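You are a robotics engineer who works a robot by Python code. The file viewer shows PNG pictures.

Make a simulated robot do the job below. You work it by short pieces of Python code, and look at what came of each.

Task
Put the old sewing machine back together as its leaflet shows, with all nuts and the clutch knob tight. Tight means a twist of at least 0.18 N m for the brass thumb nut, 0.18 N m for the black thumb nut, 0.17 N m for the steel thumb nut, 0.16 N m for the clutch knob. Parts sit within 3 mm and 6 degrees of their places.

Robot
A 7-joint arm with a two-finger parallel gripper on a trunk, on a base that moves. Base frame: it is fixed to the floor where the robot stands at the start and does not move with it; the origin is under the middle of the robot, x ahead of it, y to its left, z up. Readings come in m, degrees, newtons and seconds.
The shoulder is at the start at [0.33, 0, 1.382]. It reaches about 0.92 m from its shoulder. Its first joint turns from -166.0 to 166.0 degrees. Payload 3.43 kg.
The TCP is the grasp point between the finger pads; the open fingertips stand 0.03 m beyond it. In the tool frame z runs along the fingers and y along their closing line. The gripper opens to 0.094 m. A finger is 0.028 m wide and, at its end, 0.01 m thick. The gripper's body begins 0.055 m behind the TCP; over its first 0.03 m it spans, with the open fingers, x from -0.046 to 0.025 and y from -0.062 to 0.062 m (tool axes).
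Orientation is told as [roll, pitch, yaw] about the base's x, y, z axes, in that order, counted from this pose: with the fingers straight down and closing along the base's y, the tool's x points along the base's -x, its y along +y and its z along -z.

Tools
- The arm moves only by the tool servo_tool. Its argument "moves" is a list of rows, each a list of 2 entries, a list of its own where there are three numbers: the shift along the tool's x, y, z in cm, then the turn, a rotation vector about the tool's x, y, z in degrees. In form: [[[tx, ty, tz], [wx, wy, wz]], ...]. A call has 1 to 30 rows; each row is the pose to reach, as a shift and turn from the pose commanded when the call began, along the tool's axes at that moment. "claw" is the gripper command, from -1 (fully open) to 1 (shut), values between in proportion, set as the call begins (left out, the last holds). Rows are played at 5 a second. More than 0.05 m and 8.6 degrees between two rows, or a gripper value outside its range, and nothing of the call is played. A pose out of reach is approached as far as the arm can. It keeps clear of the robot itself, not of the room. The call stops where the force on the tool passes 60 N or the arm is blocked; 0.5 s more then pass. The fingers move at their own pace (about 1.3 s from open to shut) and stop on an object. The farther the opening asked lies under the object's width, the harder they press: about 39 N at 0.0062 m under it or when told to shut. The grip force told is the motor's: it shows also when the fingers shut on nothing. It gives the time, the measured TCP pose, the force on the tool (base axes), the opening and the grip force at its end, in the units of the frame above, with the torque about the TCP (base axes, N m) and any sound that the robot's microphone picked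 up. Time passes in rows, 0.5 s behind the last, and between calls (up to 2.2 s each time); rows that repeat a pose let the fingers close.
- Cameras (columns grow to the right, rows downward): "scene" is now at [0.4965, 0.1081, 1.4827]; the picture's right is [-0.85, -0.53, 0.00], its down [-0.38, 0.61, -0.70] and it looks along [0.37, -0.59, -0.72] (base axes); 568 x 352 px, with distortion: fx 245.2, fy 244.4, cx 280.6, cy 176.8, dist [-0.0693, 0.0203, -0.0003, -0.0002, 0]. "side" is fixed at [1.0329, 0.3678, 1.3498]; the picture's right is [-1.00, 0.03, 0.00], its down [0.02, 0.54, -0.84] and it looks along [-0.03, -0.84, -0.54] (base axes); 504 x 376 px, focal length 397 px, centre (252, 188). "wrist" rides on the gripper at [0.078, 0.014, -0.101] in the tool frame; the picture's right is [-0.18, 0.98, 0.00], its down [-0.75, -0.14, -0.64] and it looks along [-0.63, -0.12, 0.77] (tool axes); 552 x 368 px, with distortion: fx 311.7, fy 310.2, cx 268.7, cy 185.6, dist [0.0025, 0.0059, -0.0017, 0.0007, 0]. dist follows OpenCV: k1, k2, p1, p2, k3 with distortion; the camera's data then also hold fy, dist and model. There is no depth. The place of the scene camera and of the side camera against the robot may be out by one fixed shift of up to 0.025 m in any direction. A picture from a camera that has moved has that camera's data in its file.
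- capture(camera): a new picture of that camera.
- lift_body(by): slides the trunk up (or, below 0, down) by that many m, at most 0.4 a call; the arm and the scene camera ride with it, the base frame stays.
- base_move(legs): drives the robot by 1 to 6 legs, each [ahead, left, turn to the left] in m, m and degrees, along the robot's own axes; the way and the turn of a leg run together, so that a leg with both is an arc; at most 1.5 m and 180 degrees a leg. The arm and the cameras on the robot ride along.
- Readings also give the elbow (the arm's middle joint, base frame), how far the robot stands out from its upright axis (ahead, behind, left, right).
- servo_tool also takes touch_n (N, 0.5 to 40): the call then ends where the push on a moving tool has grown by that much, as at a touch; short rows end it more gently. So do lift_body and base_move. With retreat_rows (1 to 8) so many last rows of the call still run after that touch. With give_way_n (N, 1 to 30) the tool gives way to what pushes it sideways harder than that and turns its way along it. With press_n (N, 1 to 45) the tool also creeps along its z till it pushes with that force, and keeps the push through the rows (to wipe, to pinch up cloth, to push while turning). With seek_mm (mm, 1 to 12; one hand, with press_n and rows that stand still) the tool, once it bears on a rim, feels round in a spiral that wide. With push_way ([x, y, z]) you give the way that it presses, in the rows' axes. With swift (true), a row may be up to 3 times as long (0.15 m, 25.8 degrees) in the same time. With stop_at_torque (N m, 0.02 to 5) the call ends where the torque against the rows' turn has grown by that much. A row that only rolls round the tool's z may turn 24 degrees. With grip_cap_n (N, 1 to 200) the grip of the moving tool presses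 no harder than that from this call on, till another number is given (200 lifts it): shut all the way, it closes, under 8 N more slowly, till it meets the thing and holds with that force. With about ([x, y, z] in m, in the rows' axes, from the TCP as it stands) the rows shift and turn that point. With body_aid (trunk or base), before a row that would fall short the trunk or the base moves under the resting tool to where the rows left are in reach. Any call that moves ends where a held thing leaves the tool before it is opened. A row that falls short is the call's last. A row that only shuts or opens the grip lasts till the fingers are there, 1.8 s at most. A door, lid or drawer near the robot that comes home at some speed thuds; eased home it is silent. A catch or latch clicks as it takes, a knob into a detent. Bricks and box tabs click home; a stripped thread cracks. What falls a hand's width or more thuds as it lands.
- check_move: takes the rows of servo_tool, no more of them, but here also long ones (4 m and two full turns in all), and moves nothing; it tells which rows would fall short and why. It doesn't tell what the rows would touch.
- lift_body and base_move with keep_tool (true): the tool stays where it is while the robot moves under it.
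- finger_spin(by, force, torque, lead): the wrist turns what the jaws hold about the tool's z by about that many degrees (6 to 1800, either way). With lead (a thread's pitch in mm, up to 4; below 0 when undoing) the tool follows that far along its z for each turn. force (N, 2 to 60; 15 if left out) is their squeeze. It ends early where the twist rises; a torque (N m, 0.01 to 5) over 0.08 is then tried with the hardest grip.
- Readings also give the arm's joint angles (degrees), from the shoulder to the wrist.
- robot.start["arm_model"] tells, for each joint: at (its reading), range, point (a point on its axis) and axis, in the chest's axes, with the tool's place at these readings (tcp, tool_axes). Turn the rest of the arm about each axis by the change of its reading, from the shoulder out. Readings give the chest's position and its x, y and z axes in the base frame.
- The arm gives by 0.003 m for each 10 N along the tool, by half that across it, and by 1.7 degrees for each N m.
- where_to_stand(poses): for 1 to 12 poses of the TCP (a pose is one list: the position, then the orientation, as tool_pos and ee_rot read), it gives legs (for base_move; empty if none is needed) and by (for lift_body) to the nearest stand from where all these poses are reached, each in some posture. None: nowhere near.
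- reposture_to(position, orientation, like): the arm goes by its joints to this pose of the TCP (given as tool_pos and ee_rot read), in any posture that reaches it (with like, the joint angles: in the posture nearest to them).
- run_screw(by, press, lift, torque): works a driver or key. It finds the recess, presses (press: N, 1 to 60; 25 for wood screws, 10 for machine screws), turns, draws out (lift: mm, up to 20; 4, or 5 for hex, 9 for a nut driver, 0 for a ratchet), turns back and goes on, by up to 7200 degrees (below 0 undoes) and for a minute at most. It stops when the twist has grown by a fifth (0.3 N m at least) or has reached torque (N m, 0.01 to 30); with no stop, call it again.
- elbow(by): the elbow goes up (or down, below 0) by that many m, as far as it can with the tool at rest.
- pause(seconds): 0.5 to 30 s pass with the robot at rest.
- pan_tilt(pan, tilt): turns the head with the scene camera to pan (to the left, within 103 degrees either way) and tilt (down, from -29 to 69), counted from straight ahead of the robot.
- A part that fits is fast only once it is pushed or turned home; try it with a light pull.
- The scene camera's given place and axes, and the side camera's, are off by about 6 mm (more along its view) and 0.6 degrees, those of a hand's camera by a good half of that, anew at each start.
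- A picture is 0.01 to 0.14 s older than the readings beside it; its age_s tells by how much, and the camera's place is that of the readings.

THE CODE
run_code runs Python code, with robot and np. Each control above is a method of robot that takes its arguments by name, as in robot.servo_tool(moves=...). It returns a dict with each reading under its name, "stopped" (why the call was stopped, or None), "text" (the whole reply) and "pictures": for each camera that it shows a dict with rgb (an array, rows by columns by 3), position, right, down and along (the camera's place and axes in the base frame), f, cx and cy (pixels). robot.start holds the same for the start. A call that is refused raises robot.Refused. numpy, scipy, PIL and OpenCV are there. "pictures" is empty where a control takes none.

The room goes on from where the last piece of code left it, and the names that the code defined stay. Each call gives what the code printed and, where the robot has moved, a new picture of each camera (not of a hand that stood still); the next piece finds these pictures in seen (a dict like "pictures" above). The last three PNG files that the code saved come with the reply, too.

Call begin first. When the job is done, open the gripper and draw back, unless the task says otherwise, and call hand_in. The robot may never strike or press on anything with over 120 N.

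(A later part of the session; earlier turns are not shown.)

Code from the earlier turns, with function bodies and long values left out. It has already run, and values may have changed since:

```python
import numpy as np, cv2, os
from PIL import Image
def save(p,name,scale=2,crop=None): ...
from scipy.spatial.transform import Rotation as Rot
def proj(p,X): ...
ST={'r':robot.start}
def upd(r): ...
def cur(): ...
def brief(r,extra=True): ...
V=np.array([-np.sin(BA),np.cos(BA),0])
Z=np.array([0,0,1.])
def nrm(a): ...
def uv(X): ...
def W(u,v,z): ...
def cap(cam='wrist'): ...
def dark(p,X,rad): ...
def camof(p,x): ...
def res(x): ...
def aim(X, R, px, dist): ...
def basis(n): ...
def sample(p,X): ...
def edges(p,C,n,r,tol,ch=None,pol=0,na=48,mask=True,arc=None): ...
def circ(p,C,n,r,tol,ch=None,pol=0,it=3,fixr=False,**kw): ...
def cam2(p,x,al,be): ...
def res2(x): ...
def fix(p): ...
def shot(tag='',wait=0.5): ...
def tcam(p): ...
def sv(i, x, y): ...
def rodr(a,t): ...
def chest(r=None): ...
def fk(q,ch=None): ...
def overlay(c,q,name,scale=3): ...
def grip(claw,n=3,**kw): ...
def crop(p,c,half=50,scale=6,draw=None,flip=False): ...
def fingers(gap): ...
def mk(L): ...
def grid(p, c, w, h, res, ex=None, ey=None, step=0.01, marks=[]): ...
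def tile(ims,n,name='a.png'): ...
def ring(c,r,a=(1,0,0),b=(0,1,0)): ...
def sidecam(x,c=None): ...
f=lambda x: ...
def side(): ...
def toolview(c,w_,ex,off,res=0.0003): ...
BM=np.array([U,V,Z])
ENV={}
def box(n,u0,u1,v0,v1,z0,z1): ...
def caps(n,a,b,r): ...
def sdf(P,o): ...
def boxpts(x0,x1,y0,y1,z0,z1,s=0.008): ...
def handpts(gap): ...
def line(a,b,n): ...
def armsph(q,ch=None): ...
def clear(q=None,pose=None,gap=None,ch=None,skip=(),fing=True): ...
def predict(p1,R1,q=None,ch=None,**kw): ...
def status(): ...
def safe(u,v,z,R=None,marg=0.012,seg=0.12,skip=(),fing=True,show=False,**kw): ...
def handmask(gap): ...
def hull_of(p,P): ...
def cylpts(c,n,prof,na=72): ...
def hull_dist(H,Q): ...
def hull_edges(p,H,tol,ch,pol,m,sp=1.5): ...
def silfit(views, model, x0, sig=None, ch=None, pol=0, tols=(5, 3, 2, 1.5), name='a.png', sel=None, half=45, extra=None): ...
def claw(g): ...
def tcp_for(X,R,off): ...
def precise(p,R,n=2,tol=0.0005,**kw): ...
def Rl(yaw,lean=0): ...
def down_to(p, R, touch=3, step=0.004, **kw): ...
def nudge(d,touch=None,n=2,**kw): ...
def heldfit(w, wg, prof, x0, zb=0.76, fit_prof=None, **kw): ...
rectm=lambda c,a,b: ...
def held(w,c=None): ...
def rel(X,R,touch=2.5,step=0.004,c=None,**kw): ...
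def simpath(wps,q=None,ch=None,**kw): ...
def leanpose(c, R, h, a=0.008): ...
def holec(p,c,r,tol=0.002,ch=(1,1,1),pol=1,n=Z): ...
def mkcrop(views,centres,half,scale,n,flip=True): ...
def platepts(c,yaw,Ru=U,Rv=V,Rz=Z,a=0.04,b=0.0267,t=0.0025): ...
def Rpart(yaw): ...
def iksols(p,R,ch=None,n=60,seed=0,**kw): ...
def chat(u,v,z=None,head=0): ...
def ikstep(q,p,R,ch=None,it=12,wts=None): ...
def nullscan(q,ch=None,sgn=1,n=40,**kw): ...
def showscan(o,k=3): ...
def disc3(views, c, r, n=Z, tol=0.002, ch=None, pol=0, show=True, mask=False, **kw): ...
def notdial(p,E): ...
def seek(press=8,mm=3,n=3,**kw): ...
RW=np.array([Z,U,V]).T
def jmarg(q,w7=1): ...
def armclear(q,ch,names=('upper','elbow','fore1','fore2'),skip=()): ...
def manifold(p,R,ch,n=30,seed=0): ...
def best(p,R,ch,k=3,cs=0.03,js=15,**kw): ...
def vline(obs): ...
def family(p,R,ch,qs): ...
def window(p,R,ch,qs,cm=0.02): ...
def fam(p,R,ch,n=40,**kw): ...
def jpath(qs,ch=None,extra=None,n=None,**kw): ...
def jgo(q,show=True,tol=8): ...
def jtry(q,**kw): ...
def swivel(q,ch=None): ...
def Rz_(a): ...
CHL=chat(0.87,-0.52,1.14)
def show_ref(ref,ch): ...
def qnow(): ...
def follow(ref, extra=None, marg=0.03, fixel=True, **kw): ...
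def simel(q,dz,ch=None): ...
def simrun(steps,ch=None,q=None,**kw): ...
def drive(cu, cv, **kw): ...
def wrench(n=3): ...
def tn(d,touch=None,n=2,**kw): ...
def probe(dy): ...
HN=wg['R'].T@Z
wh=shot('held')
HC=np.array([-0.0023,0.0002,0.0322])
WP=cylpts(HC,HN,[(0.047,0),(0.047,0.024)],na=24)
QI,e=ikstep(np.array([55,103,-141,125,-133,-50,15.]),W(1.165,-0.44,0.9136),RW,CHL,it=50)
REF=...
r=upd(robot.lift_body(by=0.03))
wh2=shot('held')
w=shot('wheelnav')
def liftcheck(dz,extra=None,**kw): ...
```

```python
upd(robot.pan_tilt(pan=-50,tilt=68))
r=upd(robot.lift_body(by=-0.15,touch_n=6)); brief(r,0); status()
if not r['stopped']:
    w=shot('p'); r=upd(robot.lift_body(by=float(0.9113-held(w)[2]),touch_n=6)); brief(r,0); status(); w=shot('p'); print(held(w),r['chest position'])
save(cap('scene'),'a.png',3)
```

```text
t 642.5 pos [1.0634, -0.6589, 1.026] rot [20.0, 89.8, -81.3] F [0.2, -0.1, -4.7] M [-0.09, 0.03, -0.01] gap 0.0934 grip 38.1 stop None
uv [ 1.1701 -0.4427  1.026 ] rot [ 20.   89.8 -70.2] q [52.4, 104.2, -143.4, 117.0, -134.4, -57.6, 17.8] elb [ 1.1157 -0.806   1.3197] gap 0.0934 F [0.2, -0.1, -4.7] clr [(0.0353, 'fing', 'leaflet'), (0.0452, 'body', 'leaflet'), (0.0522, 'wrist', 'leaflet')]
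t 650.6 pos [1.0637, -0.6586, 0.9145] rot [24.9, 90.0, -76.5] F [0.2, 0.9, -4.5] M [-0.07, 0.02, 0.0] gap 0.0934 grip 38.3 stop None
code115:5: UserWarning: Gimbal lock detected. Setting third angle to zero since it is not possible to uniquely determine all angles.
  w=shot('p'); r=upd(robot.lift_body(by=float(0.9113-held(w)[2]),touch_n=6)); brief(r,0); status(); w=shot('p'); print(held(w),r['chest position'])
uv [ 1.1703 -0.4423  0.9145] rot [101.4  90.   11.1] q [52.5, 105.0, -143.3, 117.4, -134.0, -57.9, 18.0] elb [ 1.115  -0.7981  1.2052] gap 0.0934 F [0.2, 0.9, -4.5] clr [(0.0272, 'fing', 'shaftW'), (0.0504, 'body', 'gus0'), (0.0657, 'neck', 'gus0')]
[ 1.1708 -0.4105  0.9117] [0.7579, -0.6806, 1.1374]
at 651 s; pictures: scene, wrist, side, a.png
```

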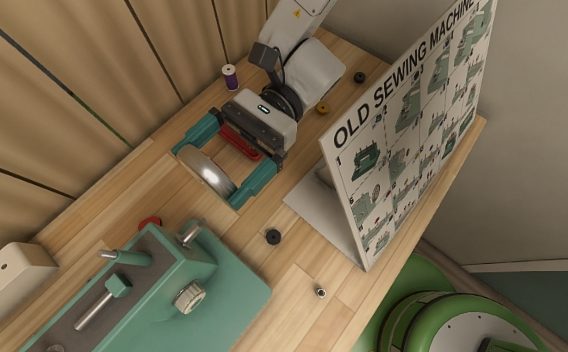

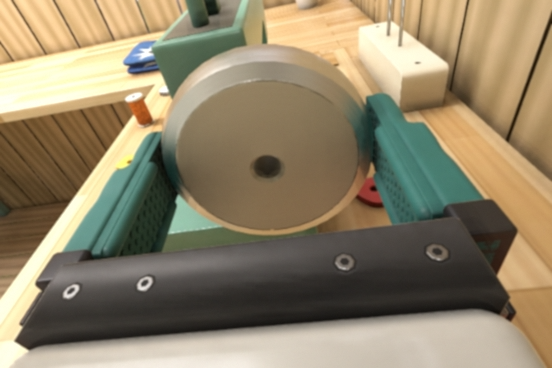

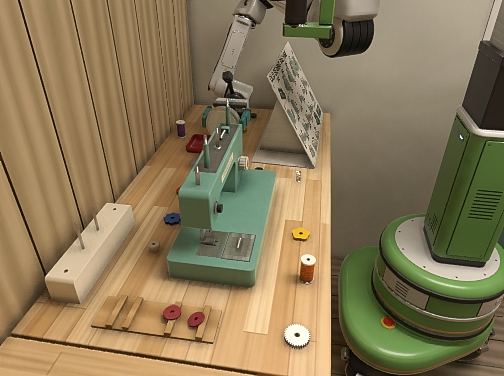

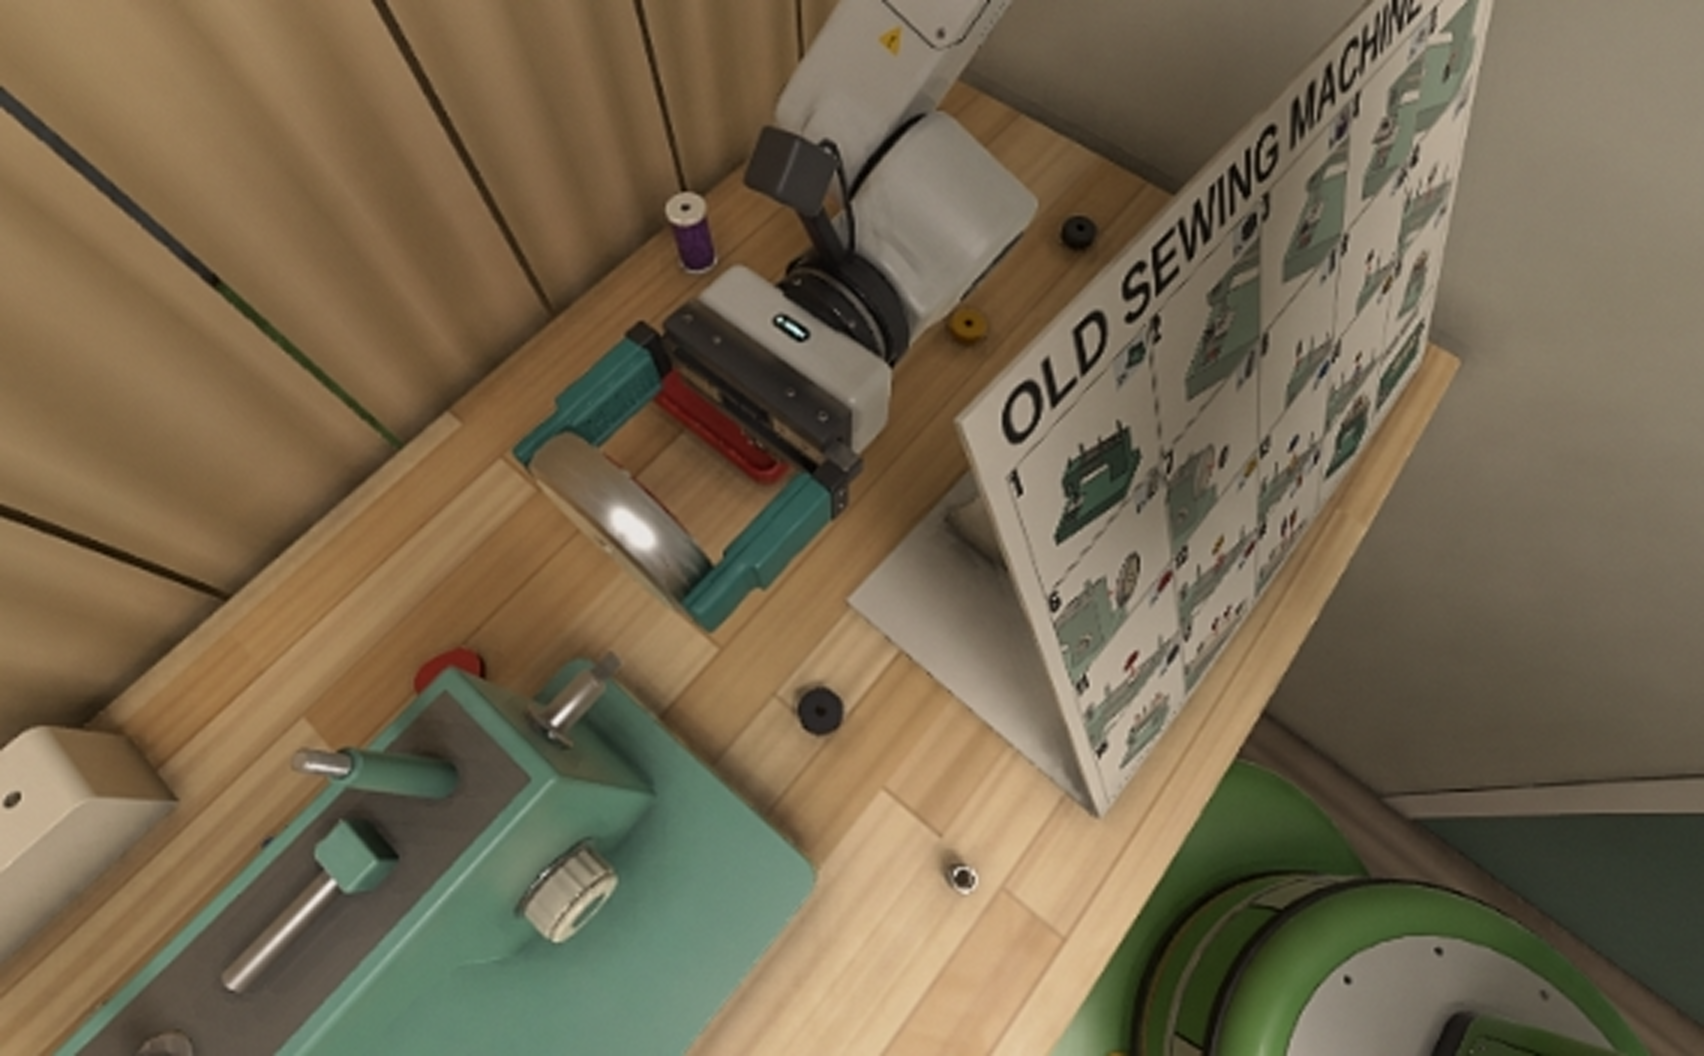

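```python
import warnings; warnings.filterwarnings('ignore')
def Rax(n_tool,n_world,xdir):
    # tool orientation that maps n_tool to n_world with the tool's x nearest to xdir
    a=nrm(n_tool); b=nrm(np.array([1,0,0.])-a*a[0]); A=np.array([a,b,np.cross(a,b)]).T
    c=nrm(n_world); d=nrm(xdir-c*(c@xdir)); return np.array([c,d,np.cross(c,d)]).T@A.T
RWW=Rax(HN,-V,Z); SW=W(1.1325,-0.3828,0.9115)
simrun([tuple(uv(tcp_for(SW-V*0.018,RWW,HC)))+(RWW,),tuple(uv(tcp_for(SW+V*0.037,RWW,HC)))+(RWW,)],fing=False)
safe(*uv(tcp_for(SW-V*0.018,RWW,HC)),RWW,fing=False,step=0.01,show=True); w=shot('p'); print(held(w))
L_=lambda a,b:np.array([W(*a),W(*b)])
im=crop(w,(270,60),130,5,[(L_((1.1323,-0.317,0.953),(1.1323,-0.317,1.0)),(255,0,0)),(np.array([W(1.103,-0.2,0.953),W(1.103,-0.342,0.953),W(1.161,-0.342,0.953),W(1.161,-0.2,0.953)]),(255,0,0))])
Image.fromarray(im[330:800]).save('a.png')
```

```text
(np.float64(1.1323419485753994), np.float64(-0.43300282528516815), np.float64(0.9137634185207594)) [  54.  104. -144.  123. -134.  -54.   13.] 0.0 (0.0286, 'body', 'gus0') [ 1.1057 -0.8088  1.1971] (0.0561, 'fore2', 'leaflet')
   (np.float64(1.1323419485753996), np.float64(-0.3780028252851681), np.float64(0.9137634185207594)) [  50.   99. -140.  125. -128.  -46.    9.] 0.0 (0.0218, 'wrist', 'gus0') [ 1.1281 -0.7937  1.1696] (0.0602, 'fore1', 'leaflet')
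uv [ 1.1337 -0.4338  0.9121] rot [ 21.9  89.8 -68.3] q [56.7, 101.8, -142.3, 123.0, -137.0, -52.0, 15.4] elb [ 1.0966 -0.8179  1.1918] gap 0.0934 F [0.2, 0.3, -4.6] clr [(0.0282, 'body', 'gus0'), (0.0293, 'neck', 'gus0'), (0.045, 'wrist', 'gus0')]
[ 1.1337 -0.401   0.9098]
at 654 s; pictures: scene, wrist, side, a.png
```

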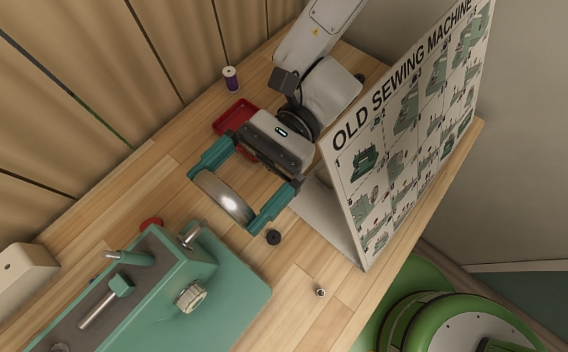

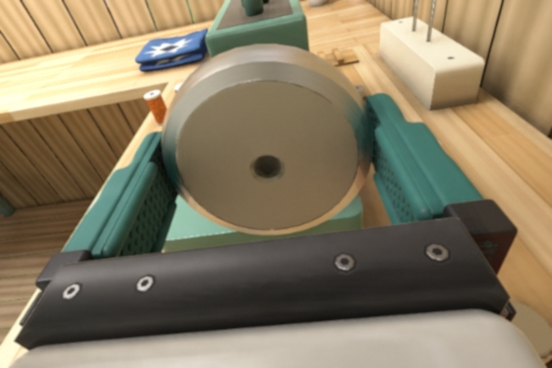

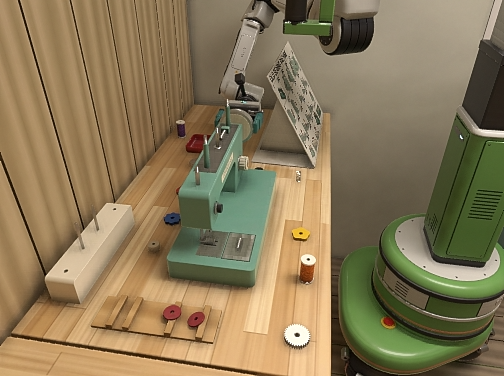

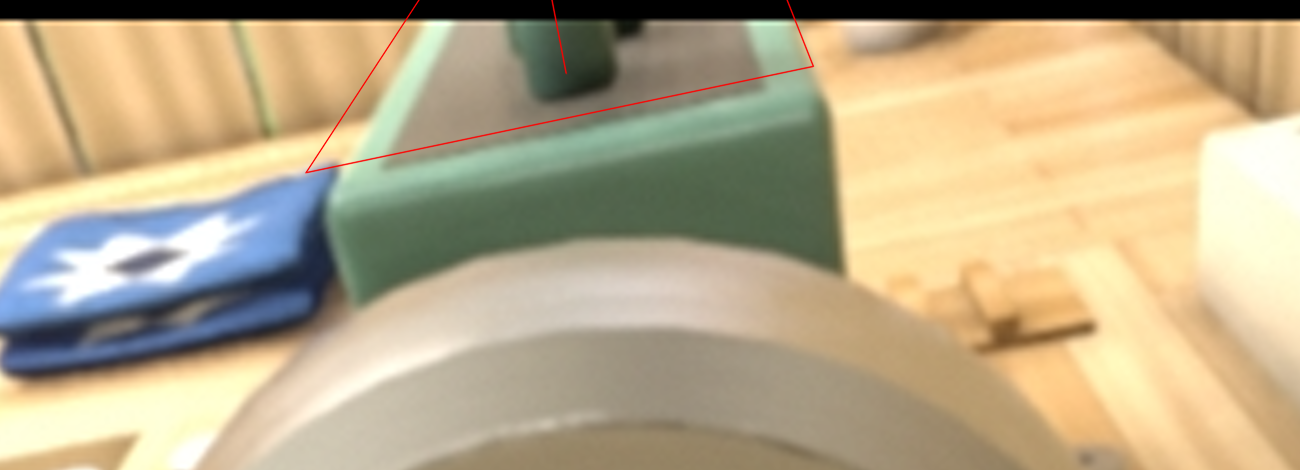

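```python
SW=W(1.1328,-0.3828,0.9113)
r=rel(SW-V*0.005,RWW,step=0.003); w=shot('p'); print(held(w),r['stopped'])
r=rel(SW+V*0.04,RWW,touch=4,step=0.0016); brief(r); w2=shot('p'); print(held(w2),BM@ST['r']['mean force'],np.degrees(Rot.from_matrix(RWW.T@w2['R']).as_rotvec())); status()
```

```text
[ 1.133  -0.3883  0.9113] None
t 660.1 pos [1.0363, -0.5989, 0.9136] rot [157.5, 89.7, 56.6] F [2.3, 0.5, -3.7] M [-0.1, 0.0, -0.08] gap 0.0934 grip 38.9 stop stopped in row 21: the force on the tool changed by as much as was asked; the commanded pose now lies on the row's line, as far along as the tool got
   q [53.4, 98.3, -139.0, 124.6, -132.9, -45.8, 12.5] elbow [0.9385, -1.0063, 1.1685]
   | joints allow a turn about the tool's z of: [160.0, -210.0]
   | stopped in row 21: the force on the tool changed by as much as was asked; the commanded pose now lies on the row's line, as far along as the tool got
[ 1.1324 -0.3567  0.9121] [ 2.1164  0.9537 -3.33  ] [ 0.0833  0.1526 -0.1442]
uv [ 1.1319 -0.389   0.9136] rot [158.9  89.7  69.1] q [53.4, 98.2, -139.0, 124.6, -132.9, -45.8, 12.5] elb [ 1.1141 -0.8076  1.1685] gap 0.0934 F [2.3, -0.4, -4.1] clr [(0.0235, 'wrist', 'gus0'), (0.0257, 'fing', 'arm'), (0.0299, 'neck', 'gus0')]
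at 661 s; pictures: scene, wrist, side
```

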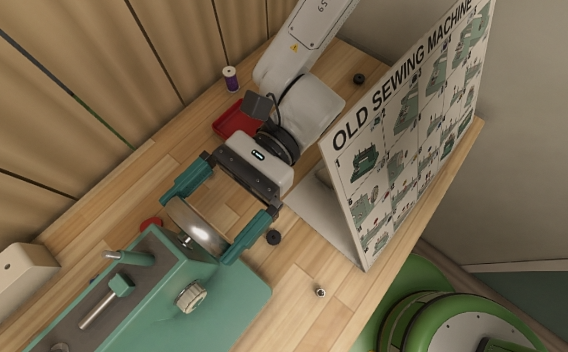

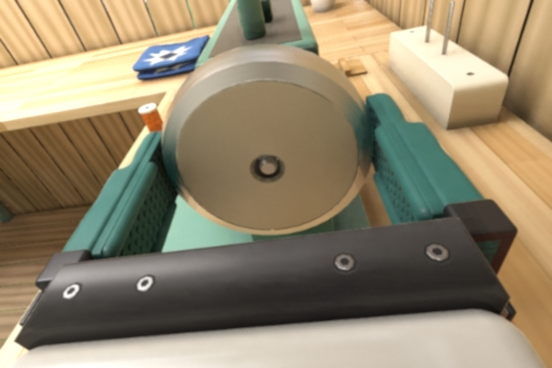

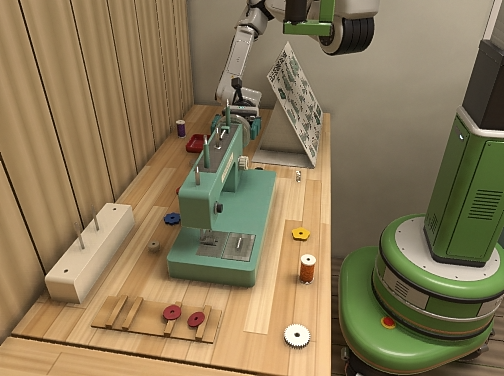

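```python
r=nudge((0.0003,0,0.0002)); w=shot('p'); print(held(w),BM@ST['r']['mean force'])
r=nudge((0,0.016,0),touch=10,n=14); brief(r); w2=shot('p'); print(held(w2),BM@ST['r']['mean force']); status()
tile([crop(w2,(268,165),45,8),crop(cap('scene'),(190,235),45,8)],2)
```

```text
[ 1.1326 -0.3567  0.912 ] [ 0.4216 -0.0195 -3.91  ]
t 664.9 pos [1.0384, -0.5888, 0.9136] rot [155.8, 89.7, 55.0] F [1.0, -2.5, -3.8] M [-0.09, 0.03, -0.03] gap 0.0934 grip 38.5 stop stopped in row 13: the force on the tool changed by as much as was asked; the commanded pose now lies on the row's line, as far along as the tool got
   q [52.5, 97.3, -138.2, 124.8, -131.9, -44.2, 11.7] elbow [0.9422, -1.0039, 1.1636]
   | joints allow a turn about the tool's z of: [170.0, -210.0]
   | stopped in row 13: the force on the tool changed by as much as was asked; the commanded pose now lies on the row's line, as far along as the tool got
[ 1.1328 -0.3461  0.912 ] [ 1.4721 -2.4226 -2.86  ]
uv [ 1.1321 -0.3787  0.9136] rot [154.   89.8  64.2] q [52.5, 97.3, -138.2, 124.8, -131.8, -44.2, 11.7] elb [ 1.1215 -0.8029  1.1618] gap 0.0934 F [1.5, -2.8, -2.7] clr [(0.0196, 'fing', 'arm'), (0.022, 'wrist', 'gus0'), (0.031, 'neck', 'gus0')]
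at 665 s; pictures: scene, wrist, side, a.png
```

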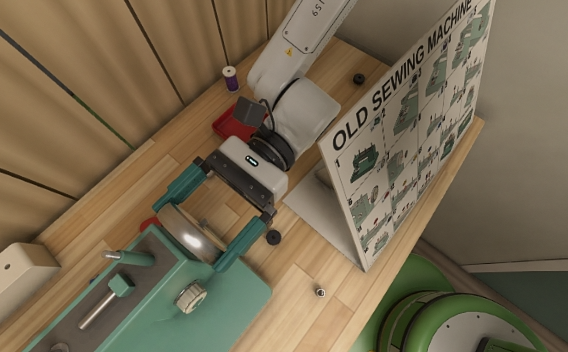

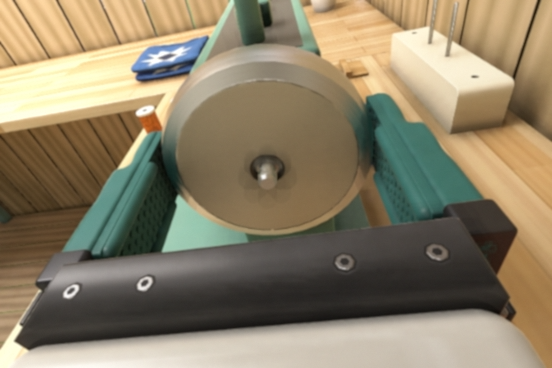

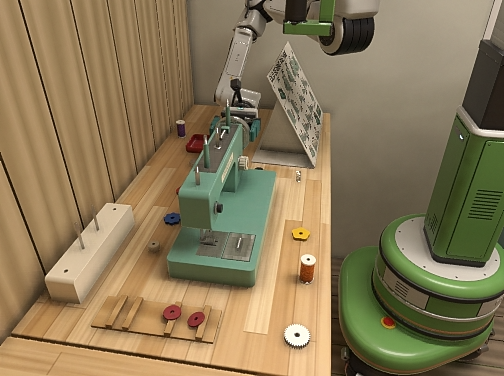

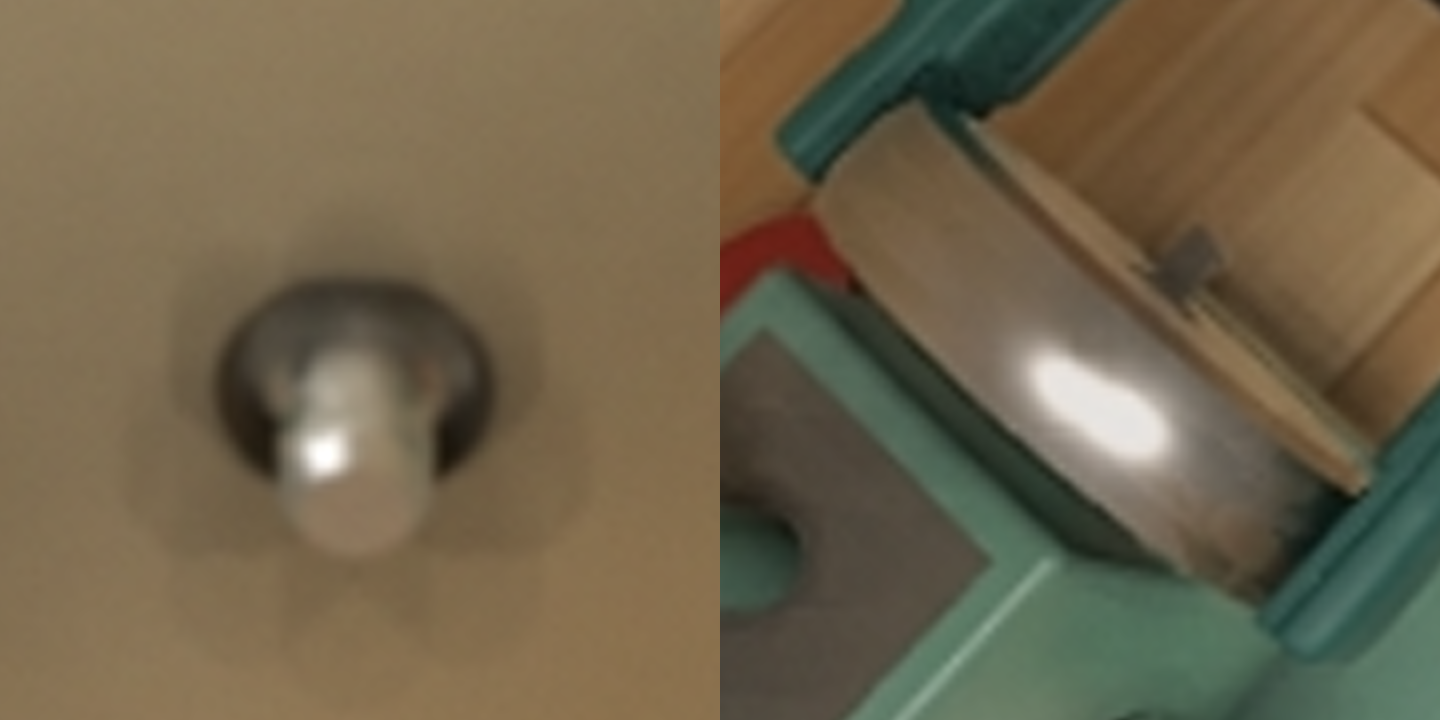

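```python
r=grip(-1,n=5,grip_cap_n=200); brief(r,0); print(BM@r['mean force'])
r=nudge((0,0.0003,0.032),touch=12,n=17); brief(r,0); w=shot('p'); print(uv(w['T']),BM@ST['r']['mean force']); status()
if not r['stopped']:
    r=nudge((0,-0.04,0),touch=4,n=9); brief(r,0); w2=shot('wheel on'); status()
    cwh,rr_=disc3([w2],(1.1328,-0.370,0.912),0.0391,n=-V,tol=0.003,mask=True)
tile([crop(w2,(268,150),80,4),crop(cap('scene'),(190,235),40,8)],2)
```

```text
t 666.6 pos [1.039, -0.5874, 0.9143] rot [157.7, 89.8, 56.5] F [2.0, -1.1, 1.3] M [0.01, -0.03, -0.04] gap 0.0941 grip 0.1 stop None
[ 1.6216 -1.4152 -1.13  ]
t 670.2 pos [1.0391, -0.5875, 0.9453] rot [161.7, 89.8, 60.7] F [0.8, 0.0, 0.0] M [-0.02, 0.02, 0.02] gap 0.0941 grip 0.0 stop None
[ 1.1333 -0.377   0.946 ] [0.3473 0.0475 0.32  ]
uv [ 1.1325 -0.3773  0.9451] rot [156.2  89.8  66.4] q [53.4, 101.7, -135.5, 128.3, -129.2, -43.8, 12.7] elb [ 1.1137 -0.8027  1.1935] gap 0.0941 F [-0.6, -0.2, 0.0] clr [(0.0191, 'fing', 'arm'), (0.0312, 'wrist', 'gus0'), (0.0319, 'body', 'leaflet')]
t 672.7 pos [1.0313, -0.6274, 0.9457] rot [166.2, 89.8, 65.3] F [0.6, 0.4, 0.2] M [-0.02, -0.02, 0.0] gap 0.0941 grip 0.0 stop None
uv [ 1.1325 -0.4177  0.9456] rot [157.1  89.8  67.4] q [58.2, 104.5, -136.6, 127.4, -135.4, -48.7, 18.2] elb [ 1.0885 -0.8188  1.2064] gap 0.0941 F [0.2, 0.2, 0.2] clr [(0.0286, 'fing', 'leaflet'), (0.0317, 'body', 'leaflet'), (0.0413, 'neck', 'gus0')]
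disc [ 1.1478 -0.4995  1.0091] 0.0061 med 0.18
at 673 s; pictures: scene, wrist, side, a.png
```

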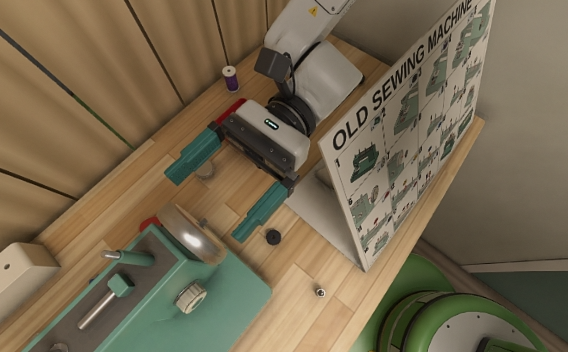

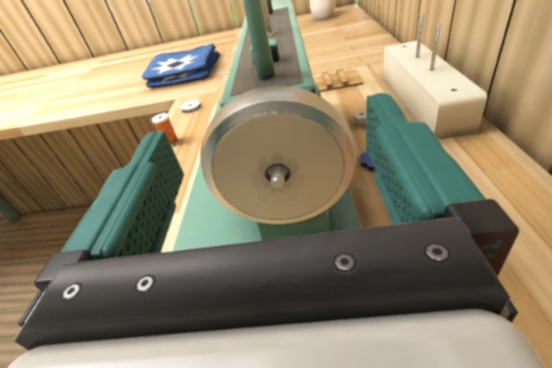

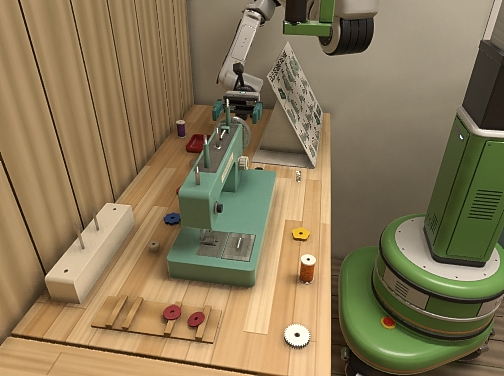

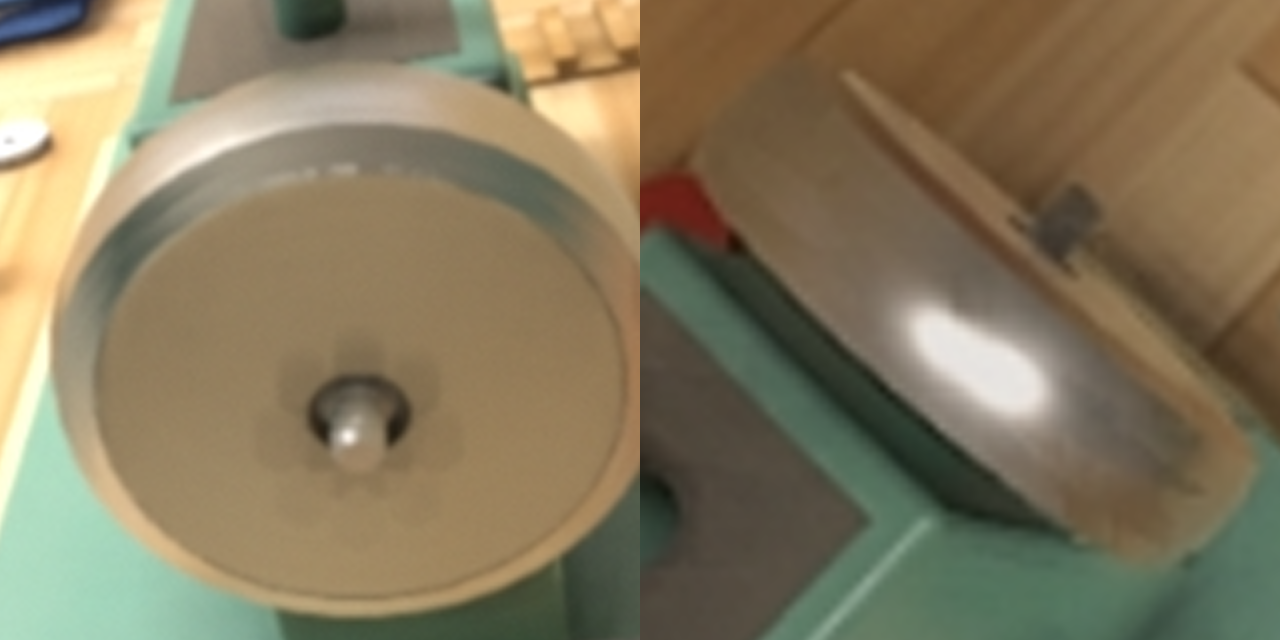

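```python
import inspect, time
status()
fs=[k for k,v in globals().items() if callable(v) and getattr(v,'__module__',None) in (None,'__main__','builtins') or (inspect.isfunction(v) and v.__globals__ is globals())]
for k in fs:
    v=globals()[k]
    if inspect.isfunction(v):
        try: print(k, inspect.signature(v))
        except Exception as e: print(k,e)
print(ENV if not isinstance(ENV,dict) else list(ENV.keys()))
print(np.round(np.array(REF),0))
print(QI)
```

```text
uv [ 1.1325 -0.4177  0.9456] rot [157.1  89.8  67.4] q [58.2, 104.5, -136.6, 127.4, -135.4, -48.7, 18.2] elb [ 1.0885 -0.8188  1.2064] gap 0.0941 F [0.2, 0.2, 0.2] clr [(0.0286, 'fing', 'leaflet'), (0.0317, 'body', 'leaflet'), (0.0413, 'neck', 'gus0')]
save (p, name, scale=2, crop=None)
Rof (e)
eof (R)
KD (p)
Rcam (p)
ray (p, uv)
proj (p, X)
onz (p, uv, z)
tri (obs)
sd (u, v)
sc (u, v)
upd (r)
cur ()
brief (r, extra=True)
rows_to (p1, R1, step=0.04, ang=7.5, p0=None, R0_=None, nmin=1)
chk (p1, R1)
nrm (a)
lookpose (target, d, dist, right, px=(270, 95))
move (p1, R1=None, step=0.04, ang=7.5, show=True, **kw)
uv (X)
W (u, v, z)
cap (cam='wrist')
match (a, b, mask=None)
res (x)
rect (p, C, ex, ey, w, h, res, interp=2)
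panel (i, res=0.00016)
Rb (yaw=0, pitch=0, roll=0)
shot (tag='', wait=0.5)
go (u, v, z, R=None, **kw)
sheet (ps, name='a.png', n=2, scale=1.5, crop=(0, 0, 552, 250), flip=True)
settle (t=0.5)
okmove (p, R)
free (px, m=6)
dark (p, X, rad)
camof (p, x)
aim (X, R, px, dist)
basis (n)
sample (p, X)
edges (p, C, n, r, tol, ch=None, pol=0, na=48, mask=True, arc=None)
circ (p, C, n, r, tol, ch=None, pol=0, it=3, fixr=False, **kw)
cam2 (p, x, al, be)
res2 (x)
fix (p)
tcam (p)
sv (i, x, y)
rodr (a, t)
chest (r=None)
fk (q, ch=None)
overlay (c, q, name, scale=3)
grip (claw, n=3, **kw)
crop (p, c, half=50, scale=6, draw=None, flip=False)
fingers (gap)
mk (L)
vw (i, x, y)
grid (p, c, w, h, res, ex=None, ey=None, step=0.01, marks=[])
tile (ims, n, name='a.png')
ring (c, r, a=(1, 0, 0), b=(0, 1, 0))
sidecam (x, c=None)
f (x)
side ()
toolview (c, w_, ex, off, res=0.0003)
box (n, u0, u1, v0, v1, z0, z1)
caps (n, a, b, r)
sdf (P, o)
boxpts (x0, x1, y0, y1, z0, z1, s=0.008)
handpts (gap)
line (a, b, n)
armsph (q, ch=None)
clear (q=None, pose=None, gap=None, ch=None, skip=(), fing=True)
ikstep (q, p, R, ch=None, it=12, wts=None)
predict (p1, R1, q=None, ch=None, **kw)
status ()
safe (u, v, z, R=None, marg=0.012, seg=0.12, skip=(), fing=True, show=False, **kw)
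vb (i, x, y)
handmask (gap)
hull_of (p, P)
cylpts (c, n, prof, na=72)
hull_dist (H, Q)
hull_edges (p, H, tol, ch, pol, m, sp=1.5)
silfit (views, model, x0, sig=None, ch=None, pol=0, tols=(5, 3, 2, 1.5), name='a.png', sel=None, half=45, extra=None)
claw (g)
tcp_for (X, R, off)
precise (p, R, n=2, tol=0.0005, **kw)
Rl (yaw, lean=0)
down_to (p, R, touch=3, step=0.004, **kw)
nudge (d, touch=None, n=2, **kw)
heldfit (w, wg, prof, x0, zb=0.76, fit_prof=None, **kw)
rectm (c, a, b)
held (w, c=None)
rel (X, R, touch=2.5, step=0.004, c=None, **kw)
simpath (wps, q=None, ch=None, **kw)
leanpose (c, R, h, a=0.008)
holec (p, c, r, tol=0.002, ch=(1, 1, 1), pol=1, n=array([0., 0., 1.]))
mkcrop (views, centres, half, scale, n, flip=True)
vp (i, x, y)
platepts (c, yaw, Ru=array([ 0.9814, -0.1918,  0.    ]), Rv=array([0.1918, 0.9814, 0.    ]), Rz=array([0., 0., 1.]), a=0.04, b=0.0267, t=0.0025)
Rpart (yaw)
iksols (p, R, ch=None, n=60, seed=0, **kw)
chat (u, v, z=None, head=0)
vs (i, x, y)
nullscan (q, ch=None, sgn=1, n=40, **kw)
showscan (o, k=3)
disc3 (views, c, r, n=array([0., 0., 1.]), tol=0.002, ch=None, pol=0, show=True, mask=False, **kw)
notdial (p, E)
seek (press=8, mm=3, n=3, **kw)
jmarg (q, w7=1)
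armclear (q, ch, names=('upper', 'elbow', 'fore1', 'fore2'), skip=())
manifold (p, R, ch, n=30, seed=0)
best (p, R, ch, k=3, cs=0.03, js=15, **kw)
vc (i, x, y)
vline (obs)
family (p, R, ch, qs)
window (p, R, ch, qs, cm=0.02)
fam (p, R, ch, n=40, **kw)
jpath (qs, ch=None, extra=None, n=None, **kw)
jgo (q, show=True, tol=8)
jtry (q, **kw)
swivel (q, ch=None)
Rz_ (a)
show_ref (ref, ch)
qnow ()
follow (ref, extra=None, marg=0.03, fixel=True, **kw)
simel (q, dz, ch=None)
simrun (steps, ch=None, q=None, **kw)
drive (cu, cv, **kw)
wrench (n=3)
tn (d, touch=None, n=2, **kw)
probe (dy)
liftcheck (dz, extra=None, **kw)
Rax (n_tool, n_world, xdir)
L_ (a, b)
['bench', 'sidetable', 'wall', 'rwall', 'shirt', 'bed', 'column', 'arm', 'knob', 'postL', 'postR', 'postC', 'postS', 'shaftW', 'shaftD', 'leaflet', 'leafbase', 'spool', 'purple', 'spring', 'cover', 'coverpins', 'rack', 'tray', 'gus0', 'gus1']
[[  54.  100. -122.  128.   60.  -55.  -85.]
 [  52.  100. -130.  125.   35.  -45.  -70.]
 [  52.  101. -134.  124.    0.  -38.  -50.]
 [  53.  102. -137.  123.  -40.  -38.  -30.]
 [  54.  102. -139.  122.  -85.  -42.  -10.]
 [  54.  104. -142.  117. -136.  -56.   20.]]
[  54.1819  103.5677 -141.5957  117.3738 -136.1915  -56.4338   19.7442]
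at 673 s; pictures: none, as the robot has not moved
```

```python
box('wheel',1.0858,1.1798,-0.370,-0.346,0.8648,0.9588)
print(RW.T@V, RW.T@Z)
q,e,w=predict(W(1.17,-0.44,0.925),RW); print(np.round(q),e,w)
safe(1.17,-0.44,0.925,RW,show=True)
print(liftcheck(0.26))
```

```text
[0. 0. 1.] [1. 0. 0.]
[  56.  103. -138.  119. -138.  -54.   23.] 1.446302434080159e-05 (0.0255, 'fing', 'shaftW')
uv [ 1.1715 -0.4401  0.9263] rot [ -66.3   89.7 -156.1] q [56.1, 103.8, -138.1, 118.8, -138.1, -54.2, 23.3] elb [ 1.098  -0.8144  1.206 ] gap 0.0941 F [0.1, -0.2, 0.9] clr [(0.0254, 'fing', 'shaftW'), (0.0564, 'body', 'gus0'), (0.0612, 'elbow', 'rwall')]
(0.025, 'fing', 'shaftW', [56.0, 104.0, -138.0, 119.0, -138.0, -54.0, 23.0])
at 674 s; pictures: scene, wrist, side
```

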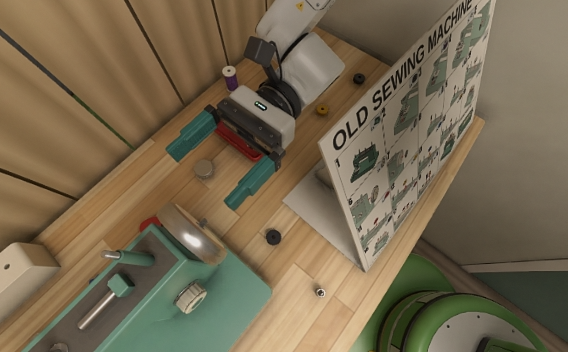

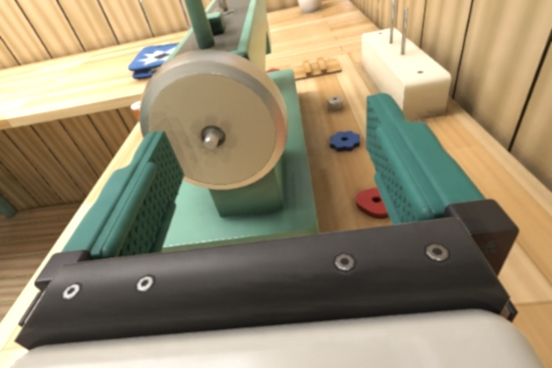

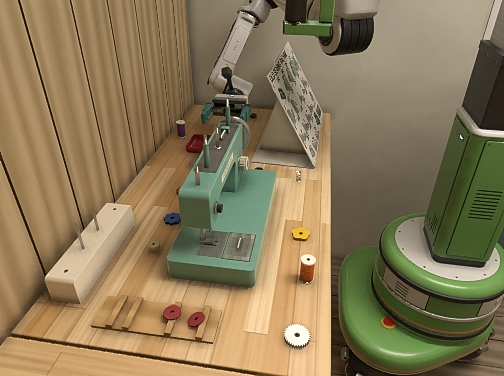

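```python
wT0=shot('tip0')
r=upd(robot.lift_body(by=0.26,touch_n=6)); brief(r); status()
print(uv(np.array(r['chest position'])))
wT1=shot('tip1')
save(wT1,'a.png',2)
```

```text
t 691.3 pos [1.0639, -0.6556, 1.1863] rot [-57.3, 89.6, -158.1] F [0.3, -0.2, 0.2] M [-0.03, 0.02, 0.02] gap 0.0941 grip 0.0 stop None
   q [57.0, 103.7, -137.0, 119.3, -138.9, -53.4, 24.2] elbow [0.9169, -1.0107, 1.4626]
uv [ 1.1699 -0.4393  1.1863] rot [ -57.3   89.6 -147. ] q [57.0, 103.7, -137.0, 119.3, -138.9, -53.4, 24.2] elb [ 1.0938 -0.816   1.4626] gap 0.0941 F [0.3, -0.2, 0.2] clr [(0.0576, 'elbow', 'rwall'), (0.0726, 'upper', 'rwall'), (0.0776, 'fore1', 'rwall')]
[ 0.8732 -0.5226  1.3998]
at 692 s; pictures: scene, wrist, side, a.png
```

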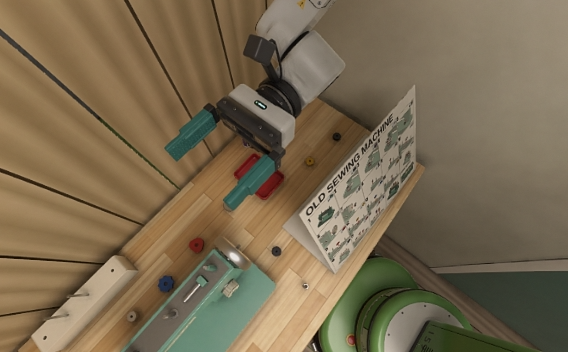

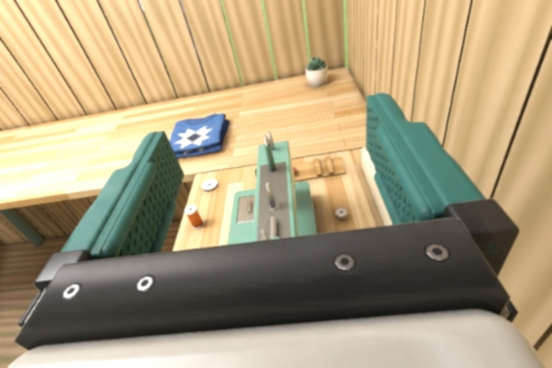

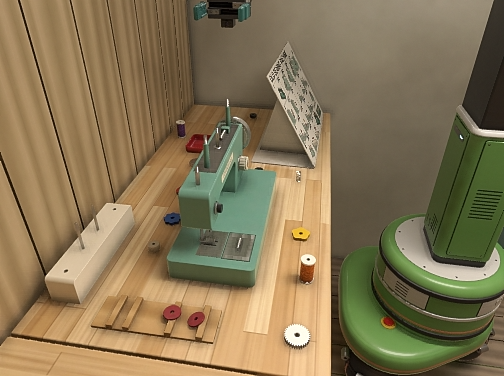

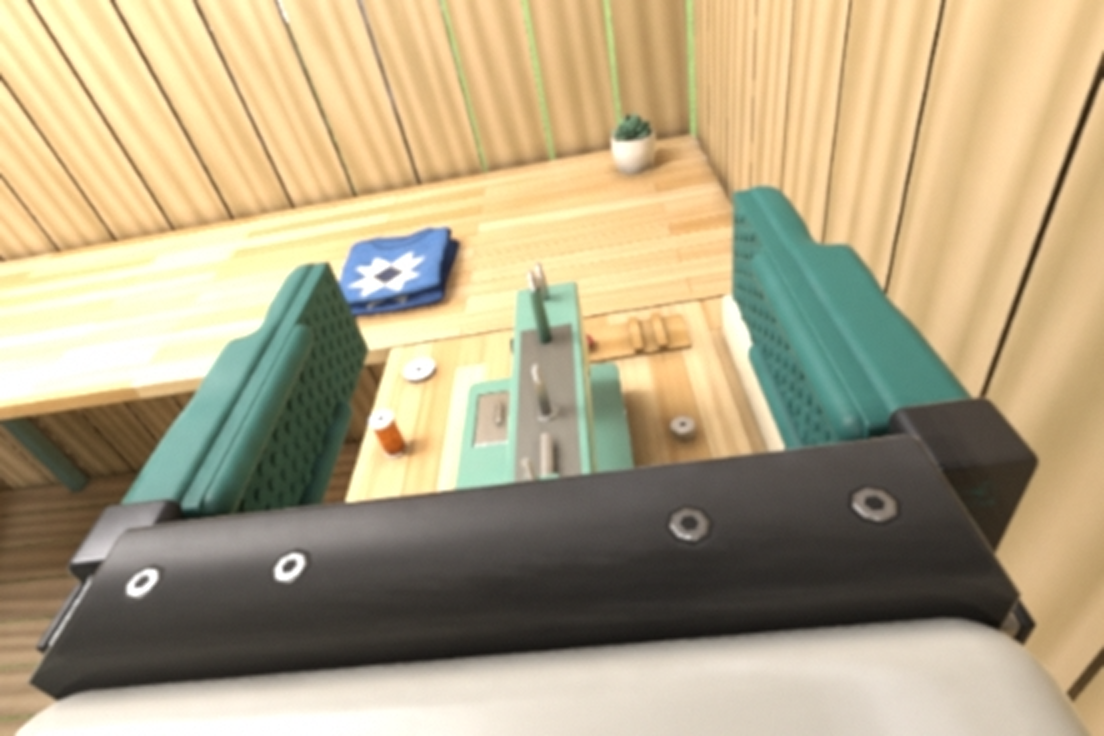

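```python
drive(0.41,-0.48); status()
follow([np.array(q) for q in REF[::-1]]+[np.array([62,98,-106,134,85,-73,-98])])
status(); R_=cur()[1]; print(np.round(BM@R_,2))
```

```text
drive None [-0.0152, -0.4918, -11.5] [ 0.4106 -0.4873  1.3998] (0.0577, 'elbow', 'rwall')
uv [ 0.708  -0.4043  1.187 ] rot [ -57.8   89.7 -147.9] q [57.0, 103.7, -137.0, 119.3, -138.9, -53.5, 24.2] elb [ 0.6269 -0.7844  1.4579] gap 0.0941 F [-0.2, -0.4, 0.7] clr [(0.0918, 'elbow', 'rwall'), (0.1068, 'upper', 'rwall'), (0.1118, 'fore1', 'rwall')]
  q [  55.3  102.5 -140.5  117.3 -137.8  -55.1   21.2] want [  54.  104. -142.  117. -136.  -56.   20.] sw -135 (0.096, 'elbow', 'rwall')
  q [  56.5  100.9 -136.   122.4  -86.4  -38.7   -9.8] want [  54.  102. -139.  122.  -85.  -42.  -10.] sw -129 (0.0924, 'elbow', 'rwall')
  q [  52.8  102.5 -137.2  123.1  -40.2  -38.3  -29.3] want [  53.  102. -137.  123.  -40.  -38.  -30.] sw -131 (0.1079, 'elbow', 'rwall')
  q [  50.6  101.7 -135.9  123.2   -2.3  -37.6  -46.6] want [  52.  101. -134.  124.    0.  -38.  -50.] sw -129 (0.1175, 'elbow', 'rwall')
  q [  53.    98.1 -128.7  124.9   35.8  -46.4  -72.3] want [  52.  100. -130.  125.   35.  -45.  -70.] sw -121 (0.107, 'elbow', 'rwall')
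  q [  54.4   99.4 -121.2  128.3   59.9  -56.1  -85.3] want [  54.  100. -122.  128.   60.  -55.  -85.] sw -116 (0.1051, 'elbow', 'rwall')
  q [  62.2   98.1 -105.2  134.1   85.7  -73.4  -98. ] want [  62.   98. -106.  134.   85.  -73.  -98.] sw -105 (0.0783, 'elbow', 'rwall')
uv [ 0.81   -0.5323  1.1395] rot [  0.   -0.5 168.9] q [62.2, 98.1, -105.2, 134.1, 85.7, -73.4, -98.0] elb [ 0.6126 -0.7962  1.442 ] gap 0.0941 F [0.3, -0.4, -0.5] clr [(0.0783, 'elbow', 'rwall'), (0.0933, 'upper', 'rwall'), (0.0983, 'fore1', 'rwall')]
[[ 0.98 -0.19 -0.01]
 [-0.19 -0.98  0.  ]
 [-0.01  0.   -1.  ]]
at 716 s; pictures: scene, wrist, side
```

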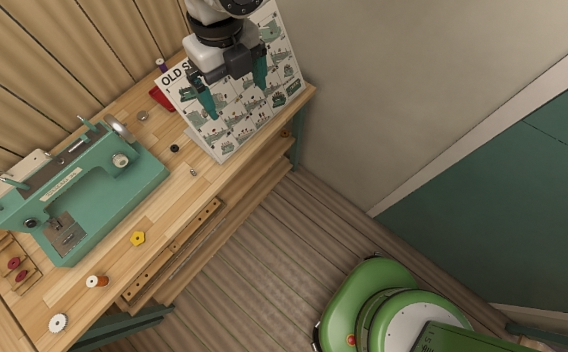

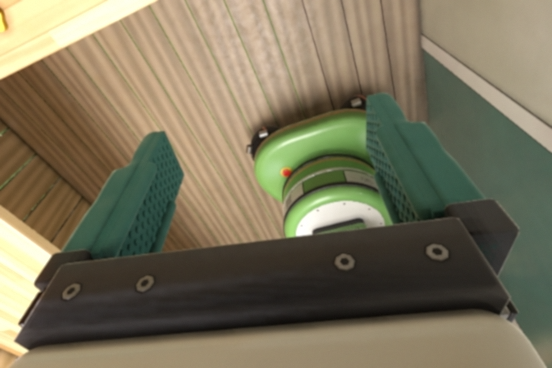

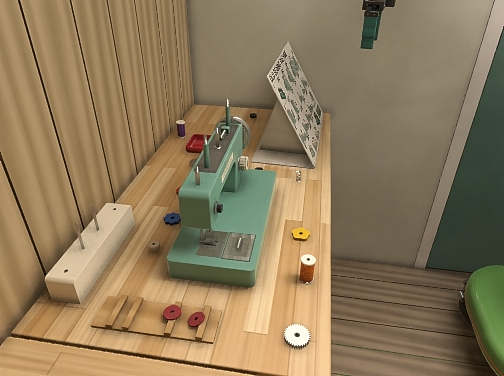

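```python
print([ (j['range']) for j in robot.start['arm_model']['joints']] if 'joints' in robot.start['arm_model'] else robot.start['arm_model'].keys())
drive(0.84,-0.47); status()
R1=Rl(170,0)
simrun([(1.264,-0.444,1.10,R1),0.04,(1.264,-0.444,0.88,R1),(1.264,-0.444,0.794,R1)])
simrun([(1.264,-0.444,1.10,Rl(180,0)),0.04,(1.264,-0.444,0.88,Rl(180,0)),(1.264,-0.444,0.794,Rl(180,0))])
```

```text
dict_keys(['at', 'range', 'point', 'axis', 'slides', 'tcp', 'tool_axes'])
drive None [0.4124, -0.5584, -10.8] [ 0.8398 -0.4643  1.3984] (0.0768, 'cam', 'wall')
uv [ 1.2405 -0.5054  1.1393] rot [ -0.1  -0.4 169.7] q [62.1, 98.2, -105.2, 134.1, 85.7, -73.4, -98.0] elb [ 1.0472 -0.7708  1.4395] gap 0.0941 F [0.2, 0.6, 0.1] clr [(0.0742, 'cam', 'wall'), (0.1029, 'elbow', 'rwall'), (0.1179, 'upper', 'rwall')]
   (1.264, -0.444, 1.1) [  51.   93. -109.  128.   80.  -73.  -92.] 0.0 (0.0513, 'cam', 'wall') [ 1.1012 -0.7298  1.4071] (0.1452, 'elbow', 'rwall')
   elbow [  50.   97. -112.  128.   82.  -69.  -91.] [ 1.1055 -0.724   1.4277]
   (1.264, -0.444, 0.88) [  44.   75. -131.  107.   59.  -58.  -92.] 0.0 (0.0513, 'cam', 'wall') [ 1.1129 -0.6862  1.2759] (0.1028, 'fore2', 'leaflet')
   (1.264, -0.444, 0.794) [  40.   65. -135.   92.   56.  -52.  -96.] 0.0 (0.004, 'fing', 'bench') [ 1.1064 -0.6539  1.2202] (0.0483, 'fore2', 'wheel')
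   (1.264, -0.444, 1.1) [  51.   94. -109.  128.   81.  -73. -102.] 0.0 (0.047, 'cam', 'wall') [ 1.1017 -0.7292  1.4094] (0.1458, 'elbow', 'rwall')
   elbow [  50.   97. -112.  128.   82.  -69. -101.] [ 1.1059 -0.7233  1.4299]
   (1.264, -0.444, 0.88) [  44.   75. -131.  107.   59.  -58. -102.] 0.0 (0.047, 'cam', 'wall') [ 1.1139 -0.6857  1.2774] (0.1029, 'fore2', 'leaflet')
   (1.264, -0.444, 0.794) [  40.   66. -135.   92.   56.  -51. -105.] 0.0 (0.004, 'fing', 'bench') [ 1.1074 -0.6535  1.2213] (0.0485, 'fore2', 'wheel')
at 720 s; pictures: scene, wrist, side
```

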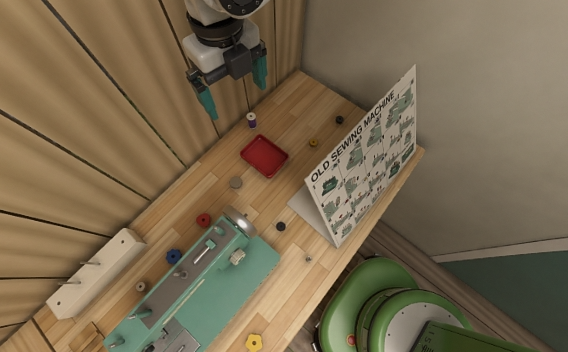

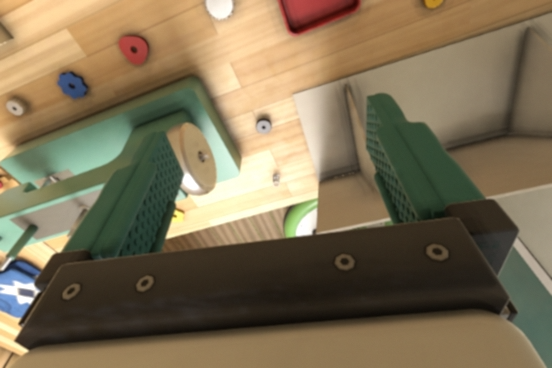

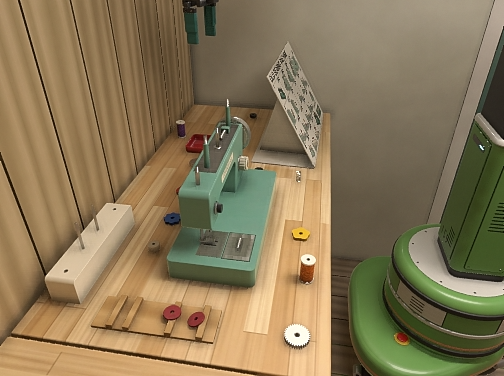

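```python
print(robot.start['arm_model']['range'])
R1=Rl(175,0)
safe(1.264,-0.444,1.10,R1,claw=claw(0.06))
r=upd(robot.elbow(by=0.04))
safe(1.264,-0.444,0.90,R1); k1=shot('k1')
safe(1.264,-0.444,0.845,R1,show=True); k2=shot('k2')
c=(1.264,-0.444,0.774)
tile([crop(p,proj(p,W(*c)),60,5,[(W(*c),(255,0,0))]) for p in (k1,k2)],2)
```

```text
[[-164.0, 164.0], [-66.0, 124.0], [-147.0, 147.0], [2.0, 147.0], [-164.0, 164.0], [-115.0, 115.0], [-172.0, 172.0]]
uv [ 1.2649 -0.4444  0.8459] rot [  0.   -0.1 175. ] q [43.8, 69.0, -131.6, 100.4, 56.3, -57.0, -99.9] elb [ 1.1029 -0.6774  1.249 ] gap 0.0601 F [0.7, 0.3, -0.5] clr [(0.0434, 'fing', 'tray'), (0.0477, 'cam', 'wall'), (0.0639, 'fore2', 'wheel')]
at 726 s; pictures: scene, wrist, side, a.png
```

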